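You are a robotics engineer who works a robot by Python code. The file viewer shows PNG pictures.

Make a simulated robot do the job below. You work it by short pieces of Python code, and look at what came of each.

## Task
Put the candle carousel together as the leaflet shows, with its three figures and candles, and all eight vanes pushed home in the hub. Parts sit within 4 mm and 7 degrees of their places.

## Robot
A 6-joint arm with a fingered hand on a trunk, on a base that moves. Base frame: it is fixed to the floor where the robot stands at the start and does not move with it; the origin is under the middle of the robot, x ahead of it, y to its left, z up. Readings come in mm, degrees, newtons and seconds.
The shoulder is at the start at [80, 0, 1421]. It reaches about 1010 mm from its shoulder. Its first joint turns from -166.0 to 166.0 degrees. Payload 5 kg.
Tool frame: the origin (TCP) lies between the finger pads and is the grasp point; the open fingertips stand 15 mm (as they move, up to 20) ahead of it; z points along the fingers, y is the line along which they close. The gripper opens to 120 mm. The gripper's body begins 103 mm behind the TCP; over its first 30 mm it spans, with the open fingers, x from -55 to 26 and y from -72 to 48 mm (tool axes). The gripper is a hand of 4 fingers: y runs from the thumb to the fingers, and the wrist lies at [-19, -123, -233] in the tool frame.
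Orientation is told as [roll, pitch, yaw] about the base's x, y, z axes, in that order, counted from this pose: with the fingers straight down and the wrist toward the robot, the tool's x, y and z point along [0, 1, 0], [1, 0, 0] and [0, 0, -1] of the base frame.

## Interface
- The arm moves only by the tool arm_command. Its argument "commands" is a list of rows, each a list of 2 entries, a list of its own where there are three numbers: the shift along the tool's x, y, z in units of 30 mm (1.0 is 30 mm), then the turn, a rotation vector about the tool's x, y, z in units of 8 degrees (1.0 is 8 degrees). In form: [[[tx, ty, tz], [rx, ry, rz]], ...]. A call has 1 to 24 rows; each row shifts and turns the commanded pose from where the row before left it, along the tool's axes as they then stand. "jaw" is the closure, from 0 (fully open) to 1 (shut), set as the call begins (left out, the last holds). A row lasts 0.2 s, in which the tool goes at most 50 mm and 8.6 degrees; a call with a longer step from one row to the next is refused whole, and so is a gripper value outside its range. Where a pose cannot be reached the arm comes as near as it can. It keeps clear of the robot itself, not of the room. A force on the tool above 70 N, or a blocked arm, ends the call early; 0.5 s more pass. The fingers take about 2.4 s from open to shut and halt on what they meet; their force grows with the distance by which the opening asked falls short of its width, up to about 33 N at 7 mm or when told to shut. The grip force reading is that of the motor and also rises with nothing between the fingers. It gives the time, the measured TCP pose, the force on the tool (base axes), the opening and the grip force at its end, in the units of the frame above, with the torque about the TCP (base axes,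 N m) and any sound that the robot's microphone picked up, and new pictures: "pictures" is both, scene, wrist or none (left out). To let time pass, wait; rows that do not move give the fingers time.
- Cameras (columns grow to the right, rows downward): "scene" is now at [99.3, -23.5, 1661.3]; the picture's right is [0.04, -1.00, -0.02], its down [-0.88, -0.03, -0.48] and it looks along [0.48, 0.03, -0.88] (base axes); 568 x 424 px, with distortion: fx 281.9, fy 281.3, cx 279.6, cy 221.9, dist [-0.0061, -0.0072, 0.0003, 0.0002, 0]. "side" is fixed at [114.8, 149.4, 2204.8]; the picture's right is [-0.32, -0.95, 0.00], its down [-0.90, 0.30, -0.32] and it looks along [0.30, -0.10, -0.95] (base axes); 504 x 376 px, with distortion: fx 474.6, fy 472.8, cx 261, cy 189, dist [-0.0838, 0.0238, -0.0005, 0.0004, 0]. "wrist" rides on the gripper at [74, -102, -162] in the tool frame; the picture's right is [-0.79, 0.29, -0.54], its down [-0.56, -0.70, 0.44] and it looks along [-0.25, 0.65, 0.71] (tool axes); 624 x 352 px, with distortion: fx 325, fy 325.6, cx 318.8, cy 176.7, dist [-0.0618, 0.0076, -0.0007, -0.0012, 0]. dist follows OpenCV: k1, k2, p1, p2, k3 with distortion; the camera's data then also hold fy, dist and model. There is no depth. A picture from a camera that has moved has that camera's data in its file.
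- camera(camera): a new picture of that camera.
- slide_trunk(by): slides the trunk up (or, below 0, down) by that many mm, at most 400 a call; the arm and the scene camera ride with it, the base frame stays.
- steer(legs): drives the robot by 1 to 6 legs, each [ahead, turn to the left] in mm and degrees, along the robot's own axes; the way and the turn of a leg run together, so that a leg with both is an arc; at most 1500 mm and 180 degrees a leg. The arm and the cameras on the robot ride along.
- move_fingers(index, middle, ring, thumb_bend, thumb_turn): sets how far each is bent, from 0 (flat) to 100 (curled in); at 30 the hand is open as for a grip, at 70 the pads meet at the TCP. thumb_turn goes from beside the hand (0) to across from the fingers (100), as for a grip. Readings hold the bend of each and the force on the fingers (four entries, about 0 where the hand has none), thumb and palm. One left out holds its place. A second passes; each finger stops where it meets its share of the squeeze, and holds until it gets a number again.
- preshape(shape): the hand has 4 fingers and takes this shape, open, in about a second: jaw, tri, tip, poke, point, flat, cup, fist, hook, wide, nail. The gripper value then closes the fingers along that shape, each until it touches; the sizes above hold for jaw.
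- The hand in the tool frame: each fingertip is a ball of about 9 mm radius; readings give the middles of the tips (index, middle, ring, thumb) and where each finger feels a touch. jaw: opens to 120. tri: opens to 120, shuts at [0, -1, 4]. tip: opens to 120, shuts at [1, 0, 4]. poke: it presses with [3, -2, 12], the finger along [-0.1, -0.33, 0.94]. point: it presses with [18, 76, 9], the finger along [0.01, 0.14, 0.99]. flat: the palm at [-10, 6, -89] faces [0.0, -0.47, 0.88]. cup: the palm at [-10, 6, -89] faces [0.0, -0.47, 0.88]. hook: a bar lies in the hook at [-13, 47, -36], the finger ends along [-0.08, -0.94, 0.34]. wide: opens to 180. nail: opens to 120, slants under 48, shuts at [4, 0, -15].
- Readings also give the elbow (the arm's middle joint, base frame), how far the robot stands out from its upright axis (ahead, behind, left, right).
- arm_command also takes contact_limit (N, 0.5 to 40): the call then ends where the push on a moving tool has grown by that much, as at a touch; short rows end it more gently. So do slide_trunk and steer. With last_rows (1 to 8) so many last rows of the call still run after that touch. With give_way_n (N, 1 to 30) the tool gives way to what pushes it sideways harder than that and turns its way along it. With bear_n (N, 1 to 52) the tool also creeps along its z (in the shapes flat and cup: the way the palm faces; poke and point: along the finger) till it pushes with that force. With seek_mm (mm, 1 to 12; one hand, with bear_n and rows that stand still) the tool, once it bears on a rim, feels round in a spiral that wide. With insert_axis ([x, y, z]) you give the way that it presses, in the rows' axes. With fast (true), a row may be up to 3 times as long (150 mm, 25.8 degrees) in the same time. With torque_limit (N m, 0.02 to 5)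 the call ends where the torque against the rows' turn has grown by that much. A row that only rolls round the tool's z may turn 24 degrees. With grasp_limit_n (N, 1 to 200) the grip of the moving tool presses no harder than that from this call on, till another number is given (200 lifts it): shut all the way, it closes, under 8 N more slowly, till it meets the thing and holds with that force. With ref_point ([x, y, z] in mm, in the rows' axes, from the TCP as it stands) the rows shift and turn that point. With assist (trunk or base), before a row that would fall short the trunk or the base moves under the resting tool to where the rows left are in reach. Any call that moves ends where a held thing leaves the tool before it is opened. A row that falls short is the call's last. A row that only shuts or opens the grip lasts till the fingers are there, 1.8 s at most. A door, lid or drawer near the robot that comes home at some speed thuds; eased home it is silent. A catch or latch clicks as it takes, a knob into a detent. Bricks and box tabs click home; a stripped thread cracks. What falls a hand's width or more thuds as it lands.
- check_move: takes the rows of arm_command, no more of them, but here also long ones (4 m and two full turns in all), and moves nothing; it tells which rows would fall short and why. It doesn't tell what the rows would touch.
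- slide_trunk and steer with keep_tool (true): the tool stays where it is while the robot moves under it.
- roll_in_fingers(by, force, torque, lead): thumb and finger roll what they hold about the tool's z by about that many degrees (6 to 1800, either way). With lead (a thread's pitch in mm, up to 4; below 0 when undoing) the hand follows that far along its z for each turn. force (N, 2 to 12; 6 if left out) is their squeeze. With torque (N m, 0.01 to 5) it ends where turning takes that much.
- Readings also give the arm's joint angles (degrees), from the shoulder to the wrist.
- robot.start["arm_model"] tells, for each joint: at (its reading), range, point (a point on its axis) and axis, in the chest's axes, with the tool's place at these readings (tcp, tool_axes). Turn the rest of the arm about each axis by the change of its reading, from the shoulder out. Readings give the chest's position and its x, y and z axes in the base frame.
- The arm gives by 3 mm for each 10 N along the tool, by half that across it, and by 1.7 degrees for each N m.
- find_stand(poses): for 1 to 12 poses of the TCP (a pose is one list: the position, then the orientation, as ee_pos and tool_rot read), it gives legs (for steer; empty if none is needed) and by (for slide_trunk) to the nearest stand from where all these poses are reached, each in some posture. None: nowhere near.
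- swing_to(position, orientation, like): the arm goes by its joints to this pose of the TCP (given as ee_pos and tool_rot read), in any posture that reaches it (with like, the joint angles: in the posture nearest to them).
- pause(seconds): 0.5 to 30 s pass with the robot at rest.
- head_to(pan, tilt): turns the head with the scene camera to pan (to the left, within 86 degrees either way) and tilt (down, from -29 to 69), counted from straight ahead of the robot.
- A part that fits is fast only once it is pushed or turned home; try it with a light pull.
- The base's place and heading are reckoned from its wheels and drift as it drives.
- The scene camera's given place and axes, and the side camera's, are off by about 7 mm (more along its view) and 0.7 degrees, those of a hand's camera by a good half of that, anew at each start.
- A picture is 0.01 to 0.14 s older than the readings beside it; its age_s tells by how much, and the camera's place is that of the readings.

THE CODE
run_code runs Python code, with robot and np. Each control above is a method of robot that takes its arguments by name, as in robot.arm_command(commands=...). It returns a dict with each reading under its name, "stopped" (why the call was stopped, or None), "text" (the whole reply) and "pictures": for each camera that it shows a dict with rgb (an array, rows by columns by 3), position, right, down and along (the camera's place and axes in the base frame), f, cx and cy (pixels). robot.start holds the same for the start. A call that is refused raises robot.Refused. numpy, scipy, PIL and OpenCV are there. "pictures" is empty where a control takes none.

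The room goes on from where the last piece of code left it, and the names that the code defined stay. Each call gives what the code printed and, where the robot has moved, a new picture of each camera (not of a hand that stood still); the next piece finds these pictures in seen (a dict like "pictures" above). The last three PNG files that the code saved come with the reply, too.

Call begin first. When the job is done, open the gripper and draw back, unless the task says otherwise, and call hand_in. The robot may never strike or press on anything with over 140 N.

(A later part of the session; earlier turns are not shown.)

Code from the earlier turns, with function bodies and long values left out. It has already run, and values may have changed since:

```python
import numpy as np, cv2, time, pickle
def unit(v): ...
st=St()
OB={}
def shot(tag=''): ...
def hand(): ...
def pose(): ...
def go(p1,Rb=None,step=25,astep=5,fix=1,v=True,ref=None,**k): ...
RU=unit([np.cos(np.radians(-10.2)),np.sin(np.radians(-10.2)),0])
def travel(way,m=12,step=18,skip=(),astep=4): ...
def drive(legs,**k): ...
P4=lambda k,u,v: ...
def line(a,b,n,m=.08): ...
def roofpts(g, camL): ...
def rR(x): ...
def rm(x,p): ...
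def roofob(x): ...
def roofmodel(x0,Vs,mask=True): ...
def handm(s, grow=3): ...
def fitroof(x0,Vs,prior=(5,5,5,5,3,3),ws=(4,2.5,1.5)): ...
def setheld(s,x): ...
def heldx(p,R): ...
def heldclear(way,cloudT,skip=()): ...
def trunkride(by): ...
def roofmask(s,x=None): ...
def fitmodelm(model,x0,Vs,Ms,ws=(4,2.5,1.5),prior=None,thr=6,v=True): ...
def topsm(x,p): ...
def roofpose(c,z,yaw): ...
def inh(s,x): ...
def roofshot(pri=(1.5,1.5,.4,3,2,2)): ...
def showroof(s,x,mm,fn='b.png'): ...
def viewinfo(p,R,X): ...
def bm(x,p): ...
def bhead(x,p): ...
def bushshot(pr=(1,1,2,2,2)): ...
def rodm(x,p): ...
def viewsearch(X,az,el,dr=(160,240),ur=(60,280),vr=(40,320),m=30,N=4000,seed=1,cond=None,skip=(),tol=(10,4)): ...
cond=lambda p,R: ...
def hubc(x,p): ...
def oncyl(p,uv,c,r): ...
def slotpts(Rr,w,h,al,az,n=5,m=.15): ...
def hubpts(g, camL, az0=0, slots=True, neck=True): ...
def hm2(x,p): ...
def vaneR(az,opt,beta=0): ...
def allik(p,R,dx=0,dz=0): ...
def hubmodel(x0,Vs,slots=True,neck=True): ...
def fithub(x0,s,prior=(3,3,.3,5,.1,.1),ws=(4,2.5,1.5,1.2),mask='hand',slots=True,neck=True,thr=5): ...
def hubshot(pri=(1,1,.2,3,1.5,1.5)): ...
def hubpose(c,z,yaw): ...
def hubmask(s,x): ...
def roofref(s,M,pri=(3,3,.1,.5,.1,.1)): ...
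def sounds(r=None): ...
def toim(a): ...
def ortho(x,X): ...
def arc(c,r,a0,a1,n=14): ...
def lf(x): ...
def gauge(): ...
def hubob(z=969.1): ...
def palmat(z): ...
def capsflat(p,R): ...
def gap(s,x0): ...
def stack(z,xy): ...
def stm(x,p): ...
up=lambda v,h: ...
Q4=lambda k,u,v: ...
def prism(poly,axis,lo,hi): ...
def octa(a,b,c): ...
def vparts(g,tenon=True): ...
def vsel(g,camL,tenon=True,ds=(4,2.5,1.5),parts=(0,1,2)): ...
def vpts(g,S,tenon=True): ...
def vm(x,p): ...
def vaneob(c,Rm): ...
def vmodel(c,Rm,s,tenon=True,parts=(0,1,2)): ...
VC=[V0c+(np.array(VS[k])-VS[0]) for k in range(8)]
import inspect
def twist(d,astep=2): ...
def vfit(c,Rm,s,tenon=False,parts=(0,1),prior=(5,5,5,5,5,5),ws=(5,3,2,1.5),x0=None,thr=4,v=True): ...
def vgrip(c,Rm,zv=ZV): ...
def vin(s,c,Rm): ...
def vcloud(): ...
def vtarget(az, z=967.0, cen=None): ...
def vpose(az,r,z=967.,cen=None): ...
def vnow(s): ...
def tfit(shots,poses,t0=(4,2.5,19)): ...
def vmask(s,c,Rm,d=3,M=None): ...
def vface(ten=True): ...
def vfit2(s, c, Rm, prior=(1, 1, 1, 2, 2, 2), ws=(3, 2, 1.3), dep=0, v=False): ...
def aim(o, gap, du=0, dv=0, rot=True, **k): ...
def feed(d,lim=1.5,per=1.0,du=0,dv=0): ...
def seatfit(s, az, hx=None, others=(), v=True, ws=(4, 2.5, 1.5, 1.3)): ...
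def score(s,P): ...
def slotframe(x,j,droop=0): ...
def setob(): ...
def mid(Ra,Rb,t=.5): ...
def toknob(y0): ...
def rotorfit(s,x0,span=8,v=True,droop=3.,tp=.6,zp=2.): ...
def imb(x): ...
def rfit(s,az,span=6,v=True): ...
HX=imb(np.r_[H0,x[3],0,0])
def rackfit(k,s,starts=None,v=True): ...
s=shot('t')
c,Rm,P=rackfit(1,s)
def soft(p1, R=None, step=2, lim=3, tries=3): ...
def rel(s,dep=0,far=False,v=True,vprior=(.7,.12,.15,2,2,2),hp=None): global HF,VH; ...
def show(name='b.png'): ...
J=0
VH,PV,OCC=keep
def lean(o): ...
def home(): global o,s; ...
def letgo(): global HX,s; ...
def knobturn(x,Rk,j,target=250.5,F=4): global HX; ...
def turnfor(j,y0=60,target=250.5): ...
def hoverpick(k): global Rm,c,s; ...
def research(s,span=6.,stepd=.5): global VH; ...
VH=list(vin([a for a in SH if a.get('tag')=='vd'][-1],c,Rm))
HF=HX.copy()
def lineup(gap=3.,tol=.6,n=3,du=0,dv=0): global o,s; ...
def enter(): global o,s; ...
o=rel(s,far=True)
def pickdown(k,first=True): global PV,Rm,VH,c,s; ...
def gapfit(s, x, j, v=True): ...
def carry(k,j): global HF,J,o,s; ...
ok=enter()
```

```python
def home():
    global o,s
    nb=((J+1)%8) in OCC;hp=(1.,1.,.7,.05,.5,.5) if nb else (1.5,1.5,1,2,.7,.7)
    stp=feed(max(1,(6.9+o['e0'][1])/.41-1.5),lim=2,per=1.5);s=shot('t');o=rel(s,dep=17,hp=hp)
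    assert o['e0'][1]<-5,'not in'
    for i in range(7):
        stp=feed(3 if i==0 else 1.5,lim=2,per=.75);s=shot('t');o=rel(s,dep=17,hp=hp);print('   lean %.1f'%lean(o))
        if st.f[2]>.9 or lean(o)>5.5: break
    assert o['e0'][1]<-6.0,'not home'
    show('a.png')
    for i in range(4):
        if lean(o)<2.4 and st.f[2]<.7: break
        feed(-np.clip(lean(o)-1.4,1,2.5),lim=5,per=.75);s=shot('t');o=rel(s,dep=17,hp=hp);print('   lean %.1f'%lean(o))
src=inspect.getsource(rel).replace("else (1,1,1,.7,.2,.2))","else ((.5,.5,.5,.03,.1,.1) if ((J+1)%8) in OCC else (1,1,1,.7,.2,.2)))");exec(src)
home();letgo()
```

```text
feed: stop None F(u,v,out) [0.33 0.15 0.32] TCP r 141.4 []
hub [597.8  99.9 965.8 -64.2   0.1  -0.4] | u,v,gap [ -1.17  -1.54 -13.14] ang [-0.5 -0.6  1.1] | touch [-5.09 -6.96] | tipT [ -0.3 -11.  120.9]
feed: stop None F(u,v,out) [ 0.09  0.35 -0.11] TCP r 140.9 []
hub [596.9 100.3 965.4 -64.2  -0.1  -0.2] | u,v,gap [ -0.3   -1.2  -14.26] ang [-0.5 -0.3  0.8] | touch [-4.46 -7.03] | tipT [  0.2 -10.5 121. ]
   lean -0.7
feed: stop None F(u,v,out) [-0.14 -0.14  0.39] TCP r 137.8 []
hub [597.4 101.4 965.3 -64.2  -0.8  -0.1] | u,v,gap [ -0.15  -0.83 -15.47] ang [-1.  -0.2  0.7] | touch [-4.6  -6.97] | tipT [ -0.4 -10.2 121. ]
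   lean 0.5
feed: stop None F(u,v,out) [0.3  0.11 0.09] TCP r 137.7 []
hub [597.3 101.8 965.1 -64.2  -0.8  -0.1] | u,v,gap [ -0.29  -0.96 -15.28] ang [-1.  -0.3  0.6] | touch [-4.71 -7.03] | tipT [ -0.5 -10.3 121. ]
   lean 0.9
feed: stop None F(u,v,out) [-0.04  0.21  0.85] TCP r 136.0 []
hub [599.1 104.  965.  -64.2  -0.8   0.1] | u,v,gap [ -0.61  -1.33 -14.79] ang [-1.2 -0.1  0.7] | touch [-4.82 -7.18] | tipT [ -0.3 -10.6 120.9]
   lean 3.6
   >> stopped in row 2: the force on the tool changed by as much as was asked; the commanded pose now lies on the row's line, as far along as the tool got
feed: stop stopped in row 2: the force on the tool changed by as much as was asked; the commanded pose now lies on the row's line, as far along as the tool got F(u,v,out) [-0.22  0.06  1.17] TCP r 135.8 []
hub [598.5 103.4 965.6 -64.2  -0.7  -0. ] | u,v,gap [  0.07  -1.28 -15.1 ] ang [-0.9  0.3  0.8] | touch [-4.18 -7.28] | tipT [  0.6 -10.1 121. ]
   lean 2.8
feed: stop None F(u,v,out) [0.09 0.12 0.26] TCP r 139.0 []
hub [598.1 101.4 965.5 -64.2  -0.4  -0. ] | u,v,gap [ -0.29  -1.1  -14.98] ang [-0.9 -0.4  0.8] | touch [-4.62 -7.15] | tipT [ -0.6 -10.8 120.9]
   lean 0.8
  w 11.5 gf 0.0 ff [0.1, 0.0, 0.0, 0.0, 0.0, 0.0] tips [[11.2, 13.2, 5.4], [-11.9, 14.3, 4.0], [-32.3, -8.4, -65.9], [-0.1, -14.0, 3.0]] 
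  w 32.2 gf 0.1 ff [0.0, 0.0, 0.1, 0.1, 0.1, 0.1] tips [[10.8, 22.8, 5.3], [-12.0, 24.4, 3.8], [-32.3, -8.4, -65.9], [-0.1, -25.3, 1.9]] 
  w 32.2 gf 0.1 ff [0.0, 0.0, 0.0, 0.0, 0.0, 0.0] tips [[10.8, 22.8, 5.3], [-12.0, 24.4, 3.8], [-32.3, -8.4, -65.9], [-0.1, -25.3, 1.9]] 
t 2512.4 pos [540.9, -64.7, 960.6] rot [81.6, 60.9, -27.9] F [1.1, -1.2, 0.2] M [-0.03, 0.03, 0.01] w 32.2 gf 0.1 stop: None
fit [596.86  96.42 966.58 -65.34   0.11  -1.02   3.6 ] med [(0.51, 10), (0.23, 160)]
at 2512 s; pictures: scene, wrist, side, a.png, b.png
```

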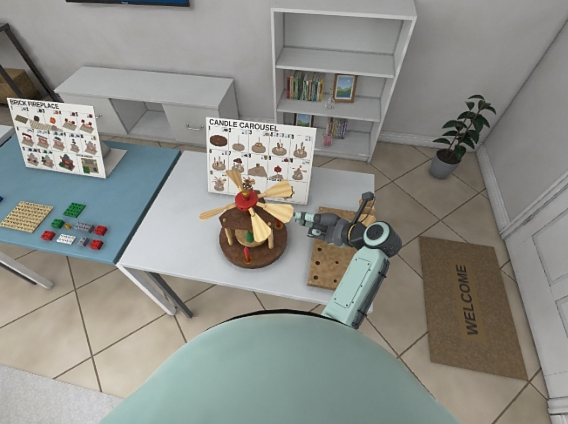

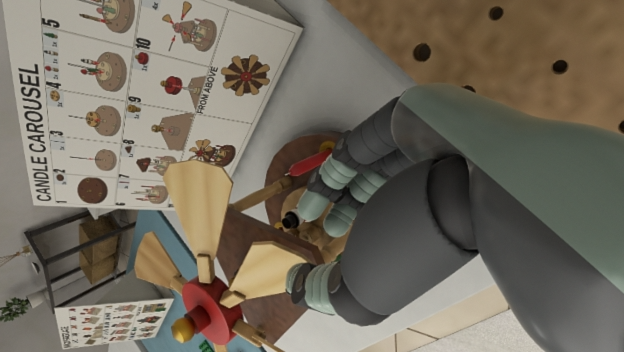

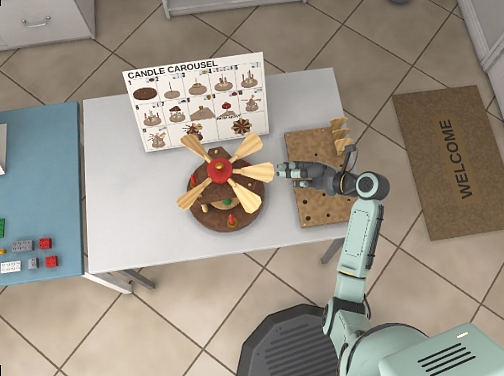

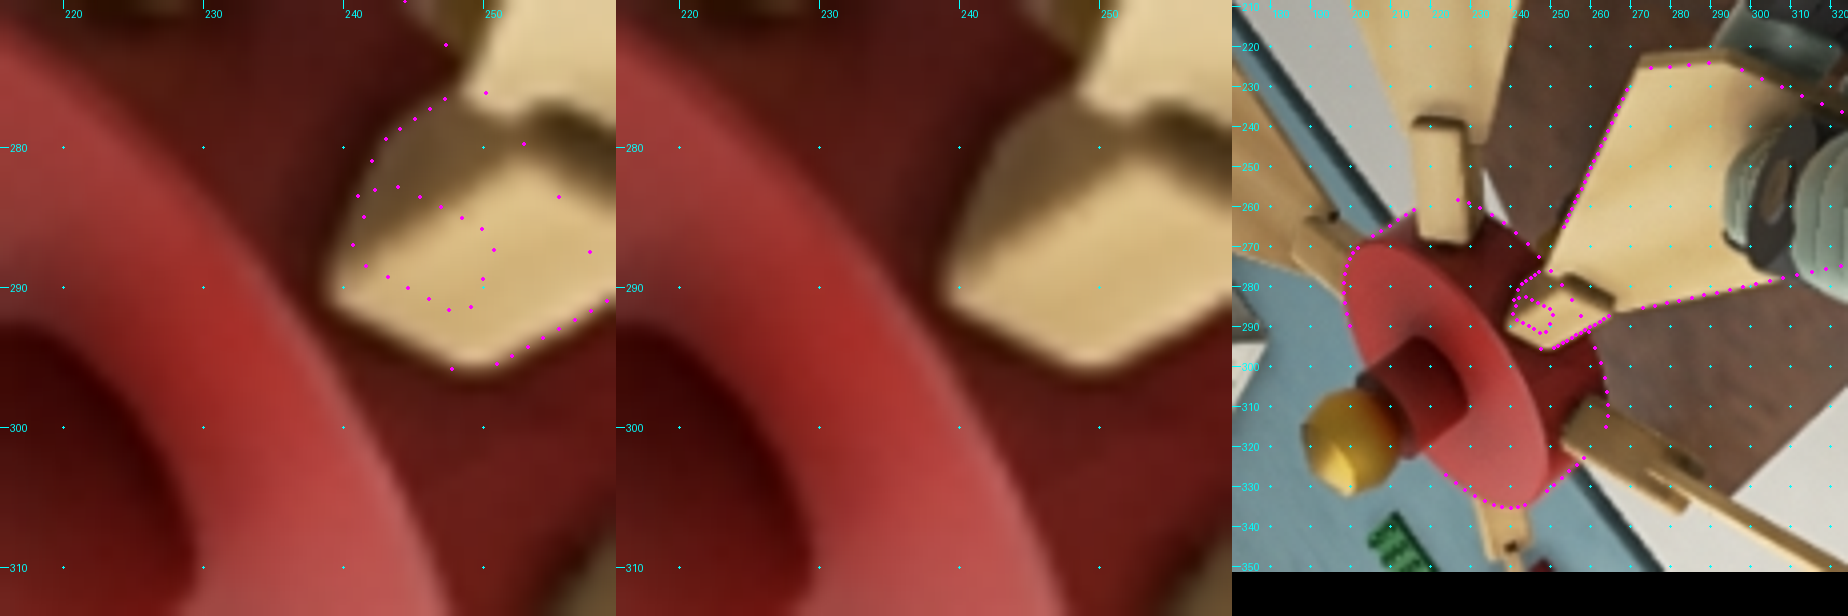

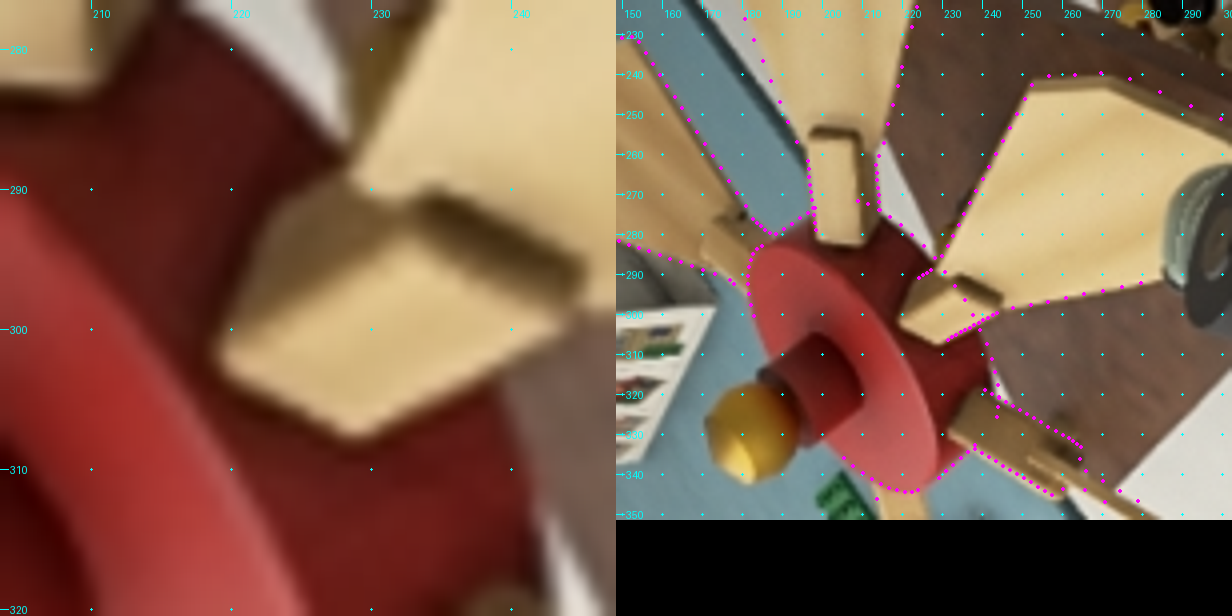

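```python
H0=np.array([597.0,99.0,965.7])
turnfor(1,y0=59)
print('slot faces',(HX[3]+45)%360)
assert 245<(HX[3]+45)%360<256
hoverpick(5)
```

```text
[536.22 -79.84 967.47] [ 81.63  60.83 -27.8 ] clear (24.2, 'f1', 'rv7') ikerr 0.0 jump 1 [ 32.92  11.     0.   100.46  53.35 -96.12  75.08]
[ 535.25  -82.68 1021.47] [ 64.25  44.25 -26.4 ] clear (28.6, 'f0', 'rv7') ikerr 0.0 jump 4 [  31.11   18.11    0.    105.56   48.81 -105.61   60.71]
[ 590.  -40. 1058.] [ 0.05 -2.86 18.09] clear (45.6, 'f1', 'rv7') ikerr 0.0 jump 5 [   9.32   26.95    0.    114.41   17.38 -104.33  -18.26]
t 2526.3 pos [591.3, -40.0, 1057.0] rot [-0.3, -2.7, 18.0] F [-0.3, 0.1, 0.0] M [-0.01, -0.02, 0.02] w 32.2 gf 0.0 stop: None
  w 38.2 gf 0.1 ff [0.1, 0.0, 0.0, 0.0, 0.1, 0.0] tips [[-0.1, 26.6, 5.0], [-11.9, -4.5, -54.5], [-33.2, -7.9, -64.7], [0.7, -27.2, 2.7]] 
[ 597.   97. 1050.] [ 0.05 -2.86 57.09] clear (35.1, 'f0', 'hub') ikerr 0.0 jump 4 [   2.11   32.25    0.    103.41   35.72 -108.44  -39.96]
t 2533.5 pos [597.2, 94.6, 1050.0] rot [0.3, -2.8, 57.3] F [-0.3, -0.2, -0.5] M [0.0, -0.01, 0.01] w 38.2 gf 0.0 stop: None
fit [596.12  99.01 965.71 -64.63   0.74  -0.31   2.73] med [(0.29, 35), (0.27, 152)]
  w 24.0 gf 0.0 ff [0.0, 0.0, 0.1, 0.0, 0.1, 0.0] tips [[0.9, 21.7, 5.2], [-10.9, -4.1, -55.2], [-33.2, -7.9, -64.7], [-0.2, -23.5, 4.1]] 
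  w 17.6 gf 4.5 ff [3.7, 0.1, 0.0, 0.0, 3.8, 0.0] tips [[0.9, 17.7, 5.6], [-9.9, -4.4, -60.3], [-32.7, -8.4, -71.3], [0.3, -18.8, 4.3]] [[0.6, 10.7, 5.1], None, None, [2.0, -11.0, 4.8]]
  w 17.6 gf 4.0 ff [3.8, 0.1, 0.1, 0.1, 3.8, 0.0] tips [[0.9, 17.7, 5.6], [-11.6, -3.3, -64.9], [-33.6, -6.7, -74.1], [0.3, -18.8, 4.3]] [[0.5, 10.8, 5.3], None, None, [2.2, -11.6, 3.5]]
fit [597.49  99.71 965.7  -65.03   0.98   0.03   2.98] med [(0.25, 32), (0.31, 127)]
turn -89.47099333838253
t 2549.0 pos [595.8, 97.7, 999.7] rot [-0.2, -2.5, 12.7] F [-0.9, -0.3, 0.8] M [-0.01, 0.02, 0.01] w 16.2 gf 3.3 stop: None
fit [ 600.74   99.16  965.71 -109.72    0.91   -2.01    1.89] med [(0.34, 19), (0.39, 58)]
  w 16.2 gf 3.3 ff [4.1, 0.0, 0.0, 0.1, 4.2, 0.0] tips [[0.9, 17.7, 5.6], [-11.6, -3.3, -64.9], [-32.9, -6.6, -73.9], [0.3, -18.8, 4.3]] [[1.7, 11.5, 4.9], None, None, [2.6, -11.3, 3.7]]
t 2555.5 pos [597.5, 99.0, 1000.1] rot [-0.1, -2.9, -32.0] F [0.9, 1.0, 1.6] M [0.03, 0.01, 0.01] w 16.2 gf 3.5 stop: None
fit [ 599.07   99.24  965.71 -155.95   -0.56   -1.08    3.02] med [(0.17, 29), (0.25, 122)]
  w 16.2 gf 3.5 ff [4.2, 0.0, 0.0, 0.0, 4.3, 0.0] tips [[0.9, 17.7, 5.6], [-11.6, -3.3, -64.9], [-32.9, -6.6, -73.9], [0.3, -18.8, 4.3]] [[0.9, 12.6, 3.7], None, None, [1.8, -11.4, 3.8]]
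  w 35.8 gf 0.0 ff [0.0, 0.0, 0.0, 0.0, 0.0, 0.0] tips [[-0.3, 27.6, 5.2], [-11.6, -4.5, -56.1], [-33.0, -7.8, -65.7], [-0.3, -27.5, 3.1]] 
t 2561.6 pos [598.1, 99.0, 1051.6] rot [-0.1, -2.8, -32.5] F [0.1, 0.8, -0.6] M [0.0, 0.01, -0.04] w 35.8 gf 0.1 stop: None
fit [ 597.67   98.6   965.7  -155.98   -0.89   -1.95    3.09] med [(0.18, 34), (0.26, 155)]
slot faces 249.01779012743017
[ 590.  -40. 1055.] [  0.  -3. -10.] clear (41.8, 'th', 'hub') ikerr 0.0 jump 6 [   3.91   23.72    0.    120.55   -3.65 -103.83    3.38]
[ 598.7 -170.  1020. ] [  0.   -5.  -10.4] clear (86.0, 'f0', 'rv2') ikerr 0.0 jump 3 [ 20.01  22.84   0.   112.95   6.92 -93.67  -7.03]
[ 607.4  -299.92  954.25] [  0.   -5.  -10.4] clear (62.8, 'f0', 'vane6') ikerr 0.0 jump 4 [ 33.01  26.11   0.    94.43  15.69 -80.75 -20.03]
t 2574.7 pos [607.1, -299.9, 956.8] rot [-0.4, -4.9, -10.1] F [0.0, 0.2, -0.7] M [0.0, 0.01, -0.06] w 35.8 gf 0.1 stop: None
  w 10.9 gf 0.0 ff [0.1, 0.1, 0.1, 0.1, 0.1, 0.0] tips [[11.0, 14.2, 5.3], [-11.4, 15.1, 5.3], [-32.5, -8.0, -65.2], [0.0, -15.4, 3.5]] 
rack 5 score 26.0 off [-2.1  1.9 -0. ] top(RU,RW) [0.7 1.3] yaw -10.1
rack 5 score 27.9 off [-1.9  1.9 -0. ] top(RU,RW) [1.1 1.4] yaw -9.8
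blade top in tool [ 1.01 -4.21 27.2 ]
at 2585 s; pictures: scene, wrist, side, b.png, a.png
```

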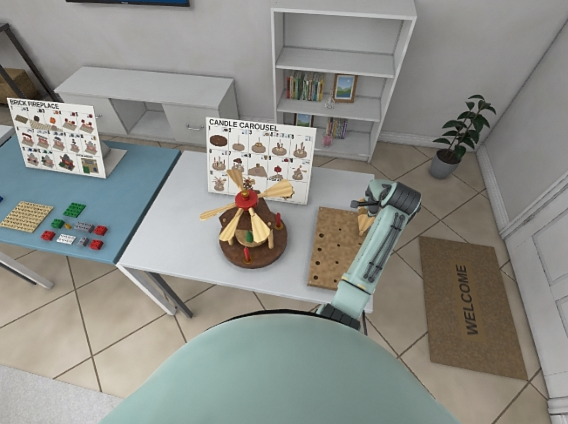

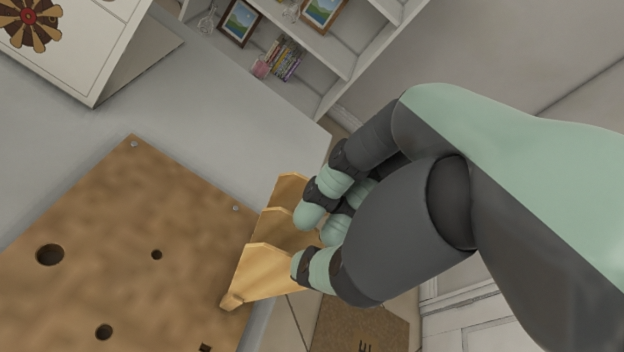

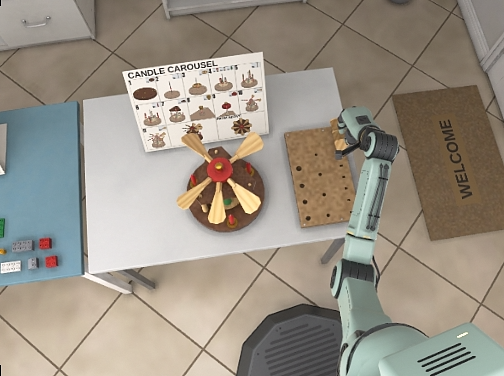

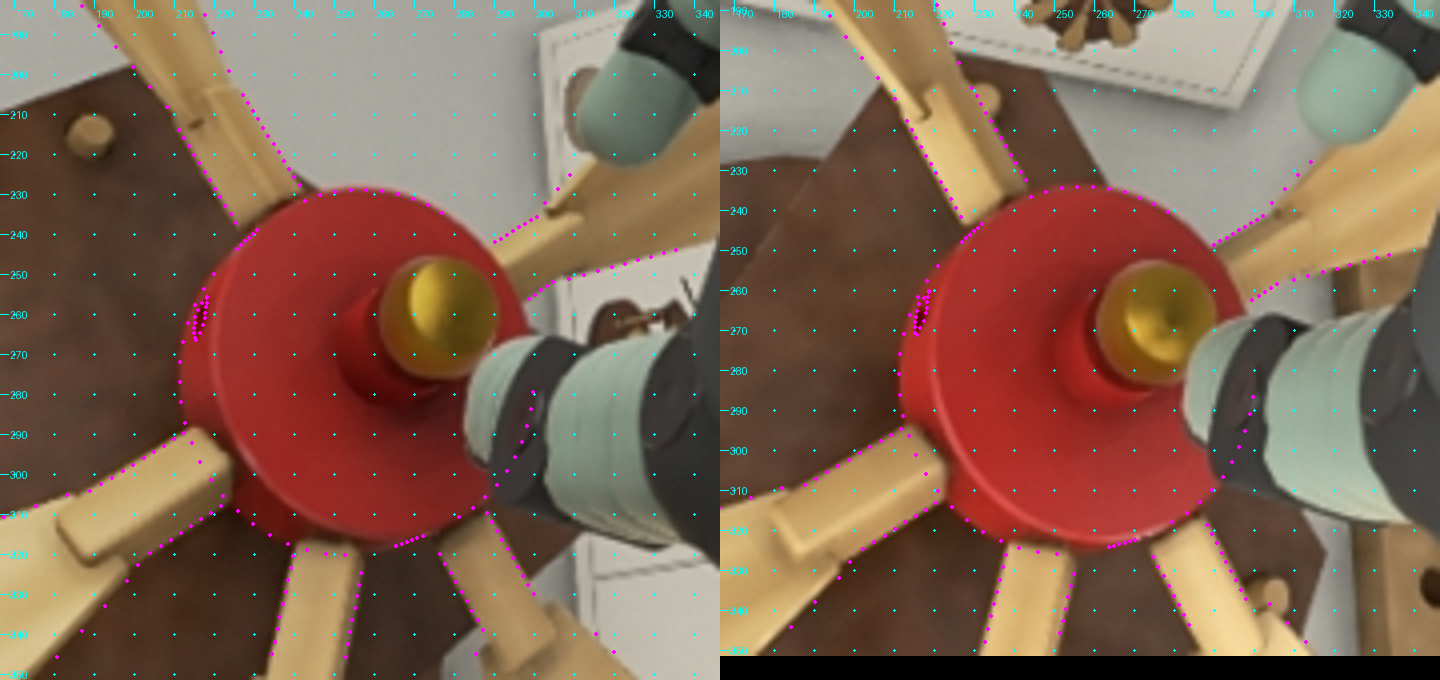

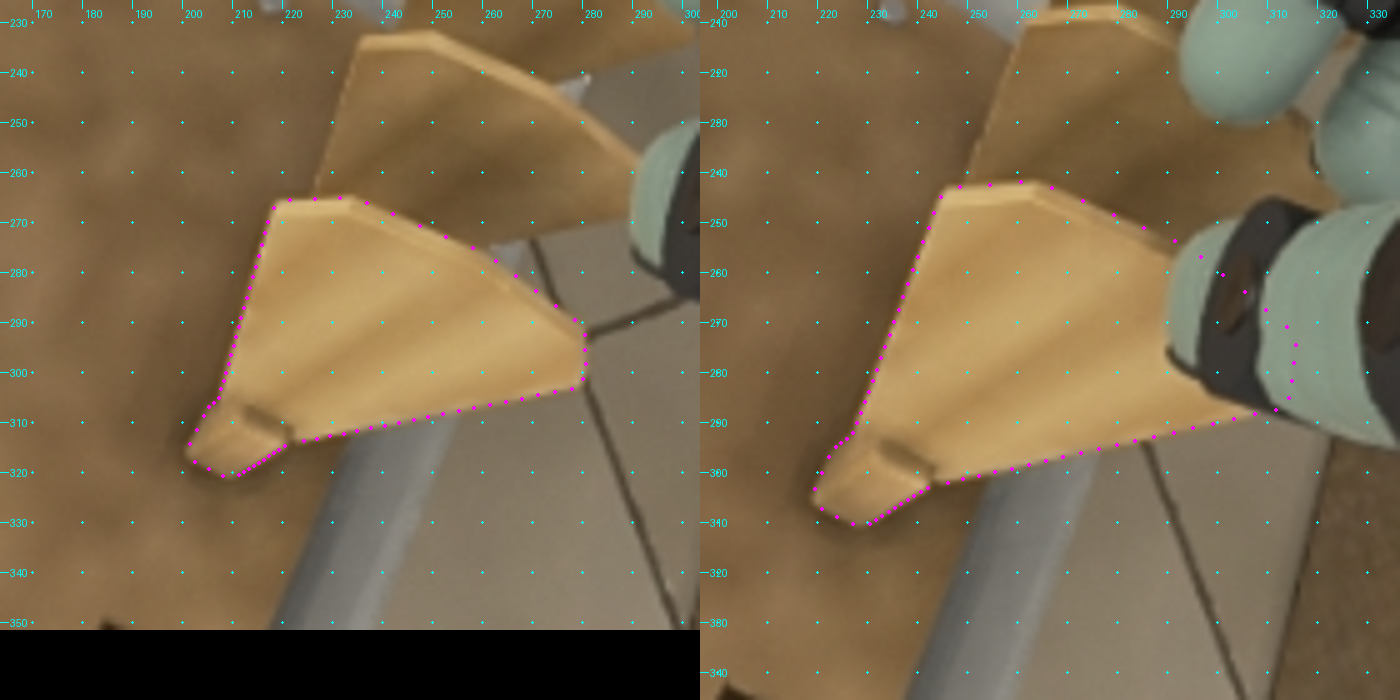

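```python
for k in (5,6,7): VC[k]=VC[k]+np.array([-2.0,1.9,0])
def centre(k):
    global c,Rm,s
    for i in range(2):
        b=s['tR'].T@(c+Rm@[0,0,113]-s['tp']);want=np.array([0,-0.7+1.5-(b[2]-4)*.085])
        d=b[:2]-want
        if np.abs(d).max()<1.2: break
        p,R=pose();go(p+R@np.r_[d,0],step=3,fix=0,v=False);s=shot('vb');c,Rm,P=rackfit(k,s);print('blade top in tool',s['tR'].T@(c+Rm@[0,0,113]-s['tp']))
    off=pose()[0]-s['tp'];print('cmd-meas',off)
centre(5);pickdown(5);carry(5,1);show()
```

```text
rack 5 score 27.1 off [ 0.1 -1.  -0. ] top(RU,RW) [ 3.6 -1. ] yaw -10.1
blade top in tool [ 0.21  0.7  27.27]
rack 5 score 27.2 off [-0.3 -0.5 -0. ] top(RU,RW) [ 3.1 -0.4] yaw -9.9
blade top in tool [-0.61 -1.8  27.12]
cmd-meas [-0.73  0.34 -0.18]
to lean back by 6.0
  w 10.9 gf 0.1 ff [0.0, 0.0, 0.0, 0.0, 0.0, 0.1] tips [[11.0, 14.2, 5.3], [-11.4, 15.1, 5.3], [-32.5, -8.0, -65.2], [0.0, -15.4, 3.5]] 
rack 5 score 28.3 off [ 1.  -0.3 -0. ] top(RU,RW) [ 0.4 -0.1] yaw -9.9
blade at pinch in tool [0.56 1.35 4.7 ]
  w 0.1 gf 11.9 ff [5.6, 5.5, 0.0, 0.0, 11.1, 0.0] tips [[10.0, 8.8, 5.2], [-12.2, 9.3, 4.2], [-32.8, -7.7, -71.2], [0.1, -7.2, 3.2]] [[11.1, 2.0, 3.8], [-11.7, 1.7, 4.0], None, [-0.1, -0.9, 4.2]]
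  w 0.1 gf 12.2 ff [5.6, 5.4, 0.1, 0.0, 10.9, 0.0] tips [[10.0, 8.8, 5.2], [-11.0, 8.9, 3.6], [-33.1, -4.9, -77.1], [0.1, -7.2, 3.2]] [[10.2, 1.4, 3.9], [-10.7, 2.7, 4.0], None, [0.3, -0.4, 3.8]]
[-0.1  -0.05  0.22]
rack 5 score 28.3 off [-0.1 -0.  -0. ] top(RU,RW) [-0.8  0.8] yaw -9.9
pinch [-0.13  0.39  4.24] tipT [ -0.69  -9.67 121.81]
held clear [(np.float64(44.3), 'vane6'), (np.float64(54.3), 'vane6'), (np.float64(54.6), 'roof'), (np.float64(37.3), 'hub')]
[ 592.86 -295.75  956.52] [ -0.02  -5.06 -10.42] clear (52.1, 'f0', 'vane6') ikerr 0.0 jump 5 [ 31.09  24.25   0.    97.84  13.58 -81.89 -18.55]
[ 505. -205.  982.] [ 45.88  29.85 -34.58] clear (84.6, 'f1', 'vane6') ikerr 0.0 jump 6 [  40.44   19.93    0.    103.82   37.78 -106.32   36.29]
[ 512.87 -119.56  966.4 ] [ 82.36  58.15 -30.28] clear (124.9, 'f0', 'rv2') ikerr 0.0 jump 5 [ 38.82   8.97   0.   102.42  54.67 -96.44  71.45]
[525.4  -86.88 966.4 ] [ 82.36  58.15 -30.28] clear (95.6, 'f0', 'rv2') ikerr 0.0 jump 2 [ 34.31   7.63   0.   104.06  53.24 -93.23  74.18]
t 2618.6 pos [525.9, -87.7, 967.1] rot [82.9, 58.1, -30.0] F [-0.8, -0.4, 0.0] M [0.03, -0.02, 0.0] w 0.1 gf 12.0 stop: None
  w 0.1 gf 12.0 ff [5.7, 5.5, 0.0, 0.0, 11.2, 0.0] tips [[11.3, 9.3, 4.5], [-12.1, 9.4, 3.8], [-33.1, -4.9, -77.1], [0.1, -7.2, 3.2]] [[10.8, 2.1, 3.9], [-12.5, 1.8, 3.6], None, [-0.8, -0.3, 3.8]]
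search 29.5 1.5 0.0
hub [ 598.3  100.9  965.3 -155.7   -1.4   -1.9] | u,v,gap [-1.47  1.03 44.62] ang [ 0.5  1.6 -0.1] | touch [ 9.6  19.91] | tipT [  0.6  -7.7 121.7]
at 2619 s; pictures: scene, wrist, side, a.png, b.png
```

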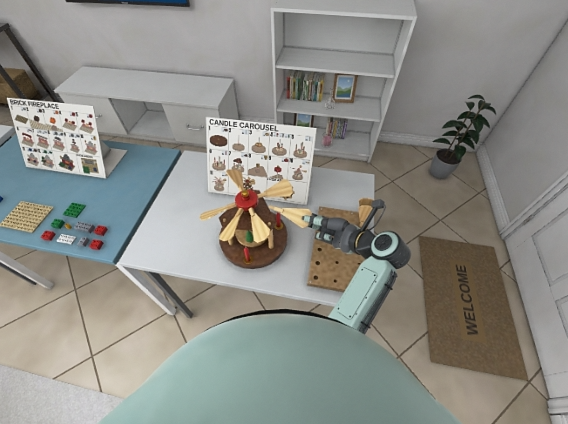

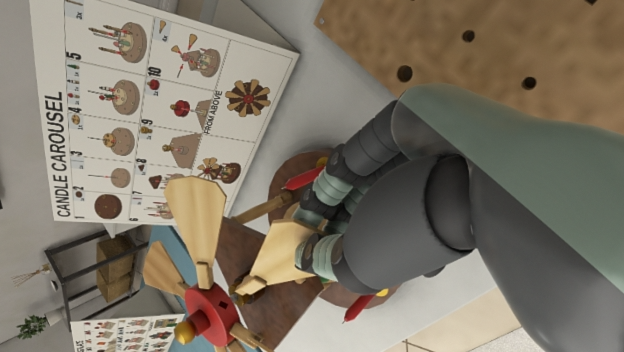

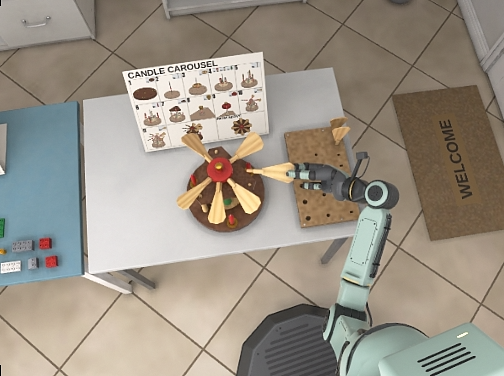

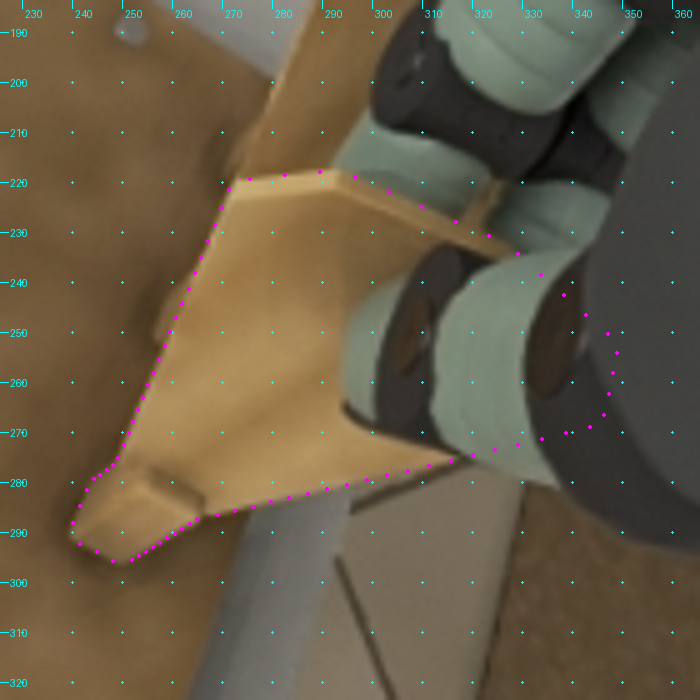

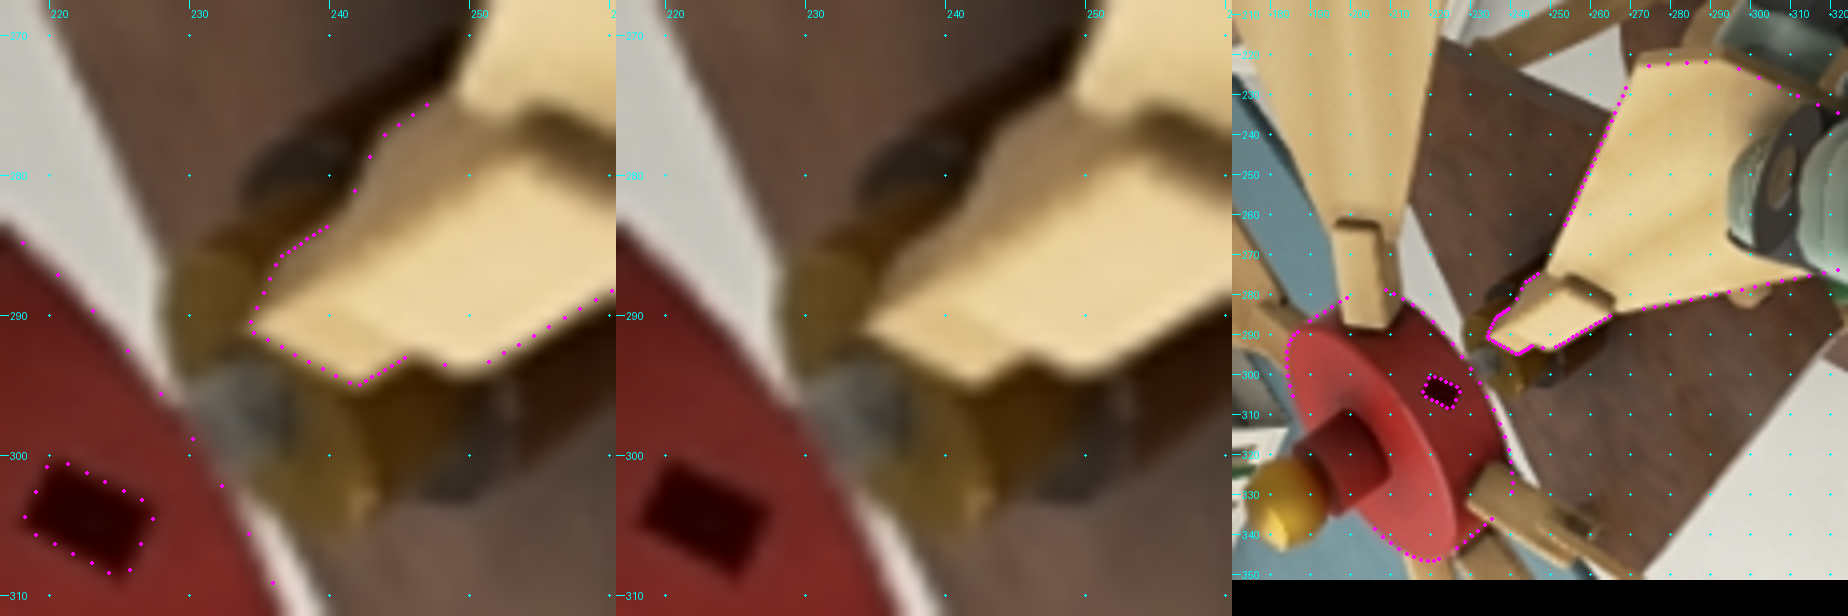

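```python
PV[1]=.3;DU,DV=-.4,-.7
src=inspect.getsource(enter).replace("np.abs(o['e'][:2]-[DU,DV]).max()<.9","np.abs(o['e'][:2]-[DU,DV]).max()<1.2");exec(src)
o=rel(s,far=True)
ok=enter();print('entered',ok)
if ok: home();letgo()
```

```text
hub [ 598.6  101.5  965.  -155.8   -1.3   -1.9] | u,v,gap [-1.69  0.78 45.14] ang [ 0.5  1.5 -0.1] | touch [ 9.59 19.94] | tipT [  0.6  -7.7 121.8]
search 29.5 0.5 -0.5
hub [ 598.6  100.2  964.8 -156.    -1.    -1.8] | u,v,gap [ 0.1  -1.08 19.52] ang [-0.  -0.5  0.2] | touch [5.62 7.07] | tipT [  0.5  -7.6 121.9]
search 30.0 0.0 0.0
hub [ 598.5  101.   965.  -156.    -1.1   -1.9] | u,v,gap [-0.72  0.44  7.64] ang [ 0.2 -0.1 -0.2] | touch [1.41 3.65] | tipT [  0.4  -7.5 121.9]
hub [ 597.4  100.4  965.5 -156.    -0.9   -1.9] | u,v,gap [-0.6   0.38  2.14] ang [ 0.3 -0.3 -0.3] | touch [-0.    1.28] | tipT [  0.4  -7.5 121.9]
hub [ 597.7  100.3  965.2 -156.    -1.    -1.8] | u,v,gap [ 0.28 -1.19  2.56] ang [ 0.3 -0.2 -0.2] | touch [ 1.   -0.11] | tipT [  0.5  -7.5 121.9]
hub [ 597.3  100.4  964.8 -156.    -1.    -1.9] | u,v,gap [-0.26 -0.41  3.43] ang [ 0.3 -0.2 -0.3] | touch [0.71 1.04] | tipT [  0.4  -7.5 121.9]
feed: stop None F(u,v,out) [-0.16 -0.17 -0.01] TCP r 151.3 []
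hub [ 597.6  100.3  965.5 -156.    -1.    -1.9] | u,v,gap [ 0.05 -0.54 -4.44] ang [ 0.1 -0.2 -0.8] | touch [-1.21 -2.41] | tipT [  0.3  -7.9 122. ]
entered True
feed: stop None F(u,v,out) [-0.09 -0.11 -0.05] TCP r 143.1 []
hub [ 597.8   99.4  966.2 -156.    -0.9   -2. ] | u,v,gap [ -0.06  -0.62 -13.53] ang [-0.1 -0.2 -0.9] | touch [-3.92 -6.28] | tipT [  0.4  -8.7 121.9]
feed: stop None F(u,v,out) [0.08 0.09 0.42] TCP r 141.3 []
hub [ 597.6  100.5  965.1 -156.    -1.2   -2.2] | u,v,gap [ -0.34  -0.81 -14.85] ang [ 0.   0.1 -0.5] | touch [-4.55 -6.97] | tipT [  0.9  -7.9 121.9]
   lean -0.0
feed: stop None F(u,v,out) [0.2  0.09 0.18] TCP r 138.7 []
hub [ 598.7  101.7  966.  -156.    -1.5   -2.1] | u,v,gap [ -0.15  -0.56 -15.52] ang [ 0.1  0.4 -0.6] | touch [-4.45 -6.95] | tipT [  0.8  -7.2 122. ]
   lean 1.4
feed: stop None F(u,v,out) [-0.15 -0.14  0.52] TCP r 137.7 []
hub [ 598.4  104.6  965.7 -156.    -1.5   -1.7] | u,v,gap [ -0.12  -0.89 -14.59] ang [-0.5  0.4 -0.1] | touch [-4.12 -6.84] | tipT [  0.7  -8.2 121.9]
   lean 4.1
feed: stop None F(u,v,out) [0.18 0.17 1.41] TCP r 137.2 []
hub [ 598.5  103.5  965.7 -156.    -1.5   -1.5] | u,v,gap [ -0.11  -0.64 -15.31] ang [-0.   0.1 -0.1] | touch [-4.31 -6.94] | tipT [  0.3  -7.2 122. ]
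   lean 3.1
feed: stop None F(u,v,out) [0.14 0.02 0.25] TCP r 137.5 []
hub [ 598.1  103.7  966.5 -156.    -1.6   -1.8] | u,v,gap [ -0.2   -0.3  -15.62] ang [-0.5 -0.1 -0.3] | touch [-4.55 -6.64] | tipT [ -0.2  -8.1 121.9]
   lean 3.1
feed: stop None F(u,v,out) [0.3  0.46 0.19] TCP r 139.9 []
hub [ 597.5  101.1  965.9 -156.    -1.4   -2. ] | u,v,gap [ -0.28  -0.64 -15.06] ang [ 0.3 -0.2 -0.5] | touch [-4.54 -6.89] | tipT [ -0.1  -7.  122. ]
   lean 0.5
  w 8.7 gf 0.0 ff [0.0, 0.0, 0.0, 0.0, 0.0, 0.0] tips [[10.9, 13.9, 4.4], [-11.4, 14.4, 5.1], [-33.0, -8.0, -65.1], [0.3, -14.8, 3.8]] 
  w 27.3 gf 0.1 ff [0.0, 0.0, 0.0, 0.0, 0.0, 0.0] tips [[10.6, 23.3, 4.8], [-11.2, 24.7, 4.6], [-33.0, -8.0, -65.1], [0.6, -25.8, 4.4]] 
  w 27.3 gf 0.1 ff [0.0, 0.0, 0.1, 0.0, 0.0, 0.0] tips [[10.6, 23.3, 4.8], [-11.2, 24.7, 4.6], [-33.0, -8.0, -65.1], [0.6, -25.8, 4.4]] 
t 2667.6 pos [533.2, -65.7, 962.8] rot [82.1, 58.3, -29.2] F [0.2, 0.5, 1.0] M [0.03, 0.0, 0.0] w 27.3 gf 0.0 stop: None
fit [ 596.73   97.74  966.16 -157.43   -0.53   -2.57    3.26] med [(0.5, 6), (0.22, 173)]
at 2668 s; pictures: scene, wrist, side, a.png, b.png
```

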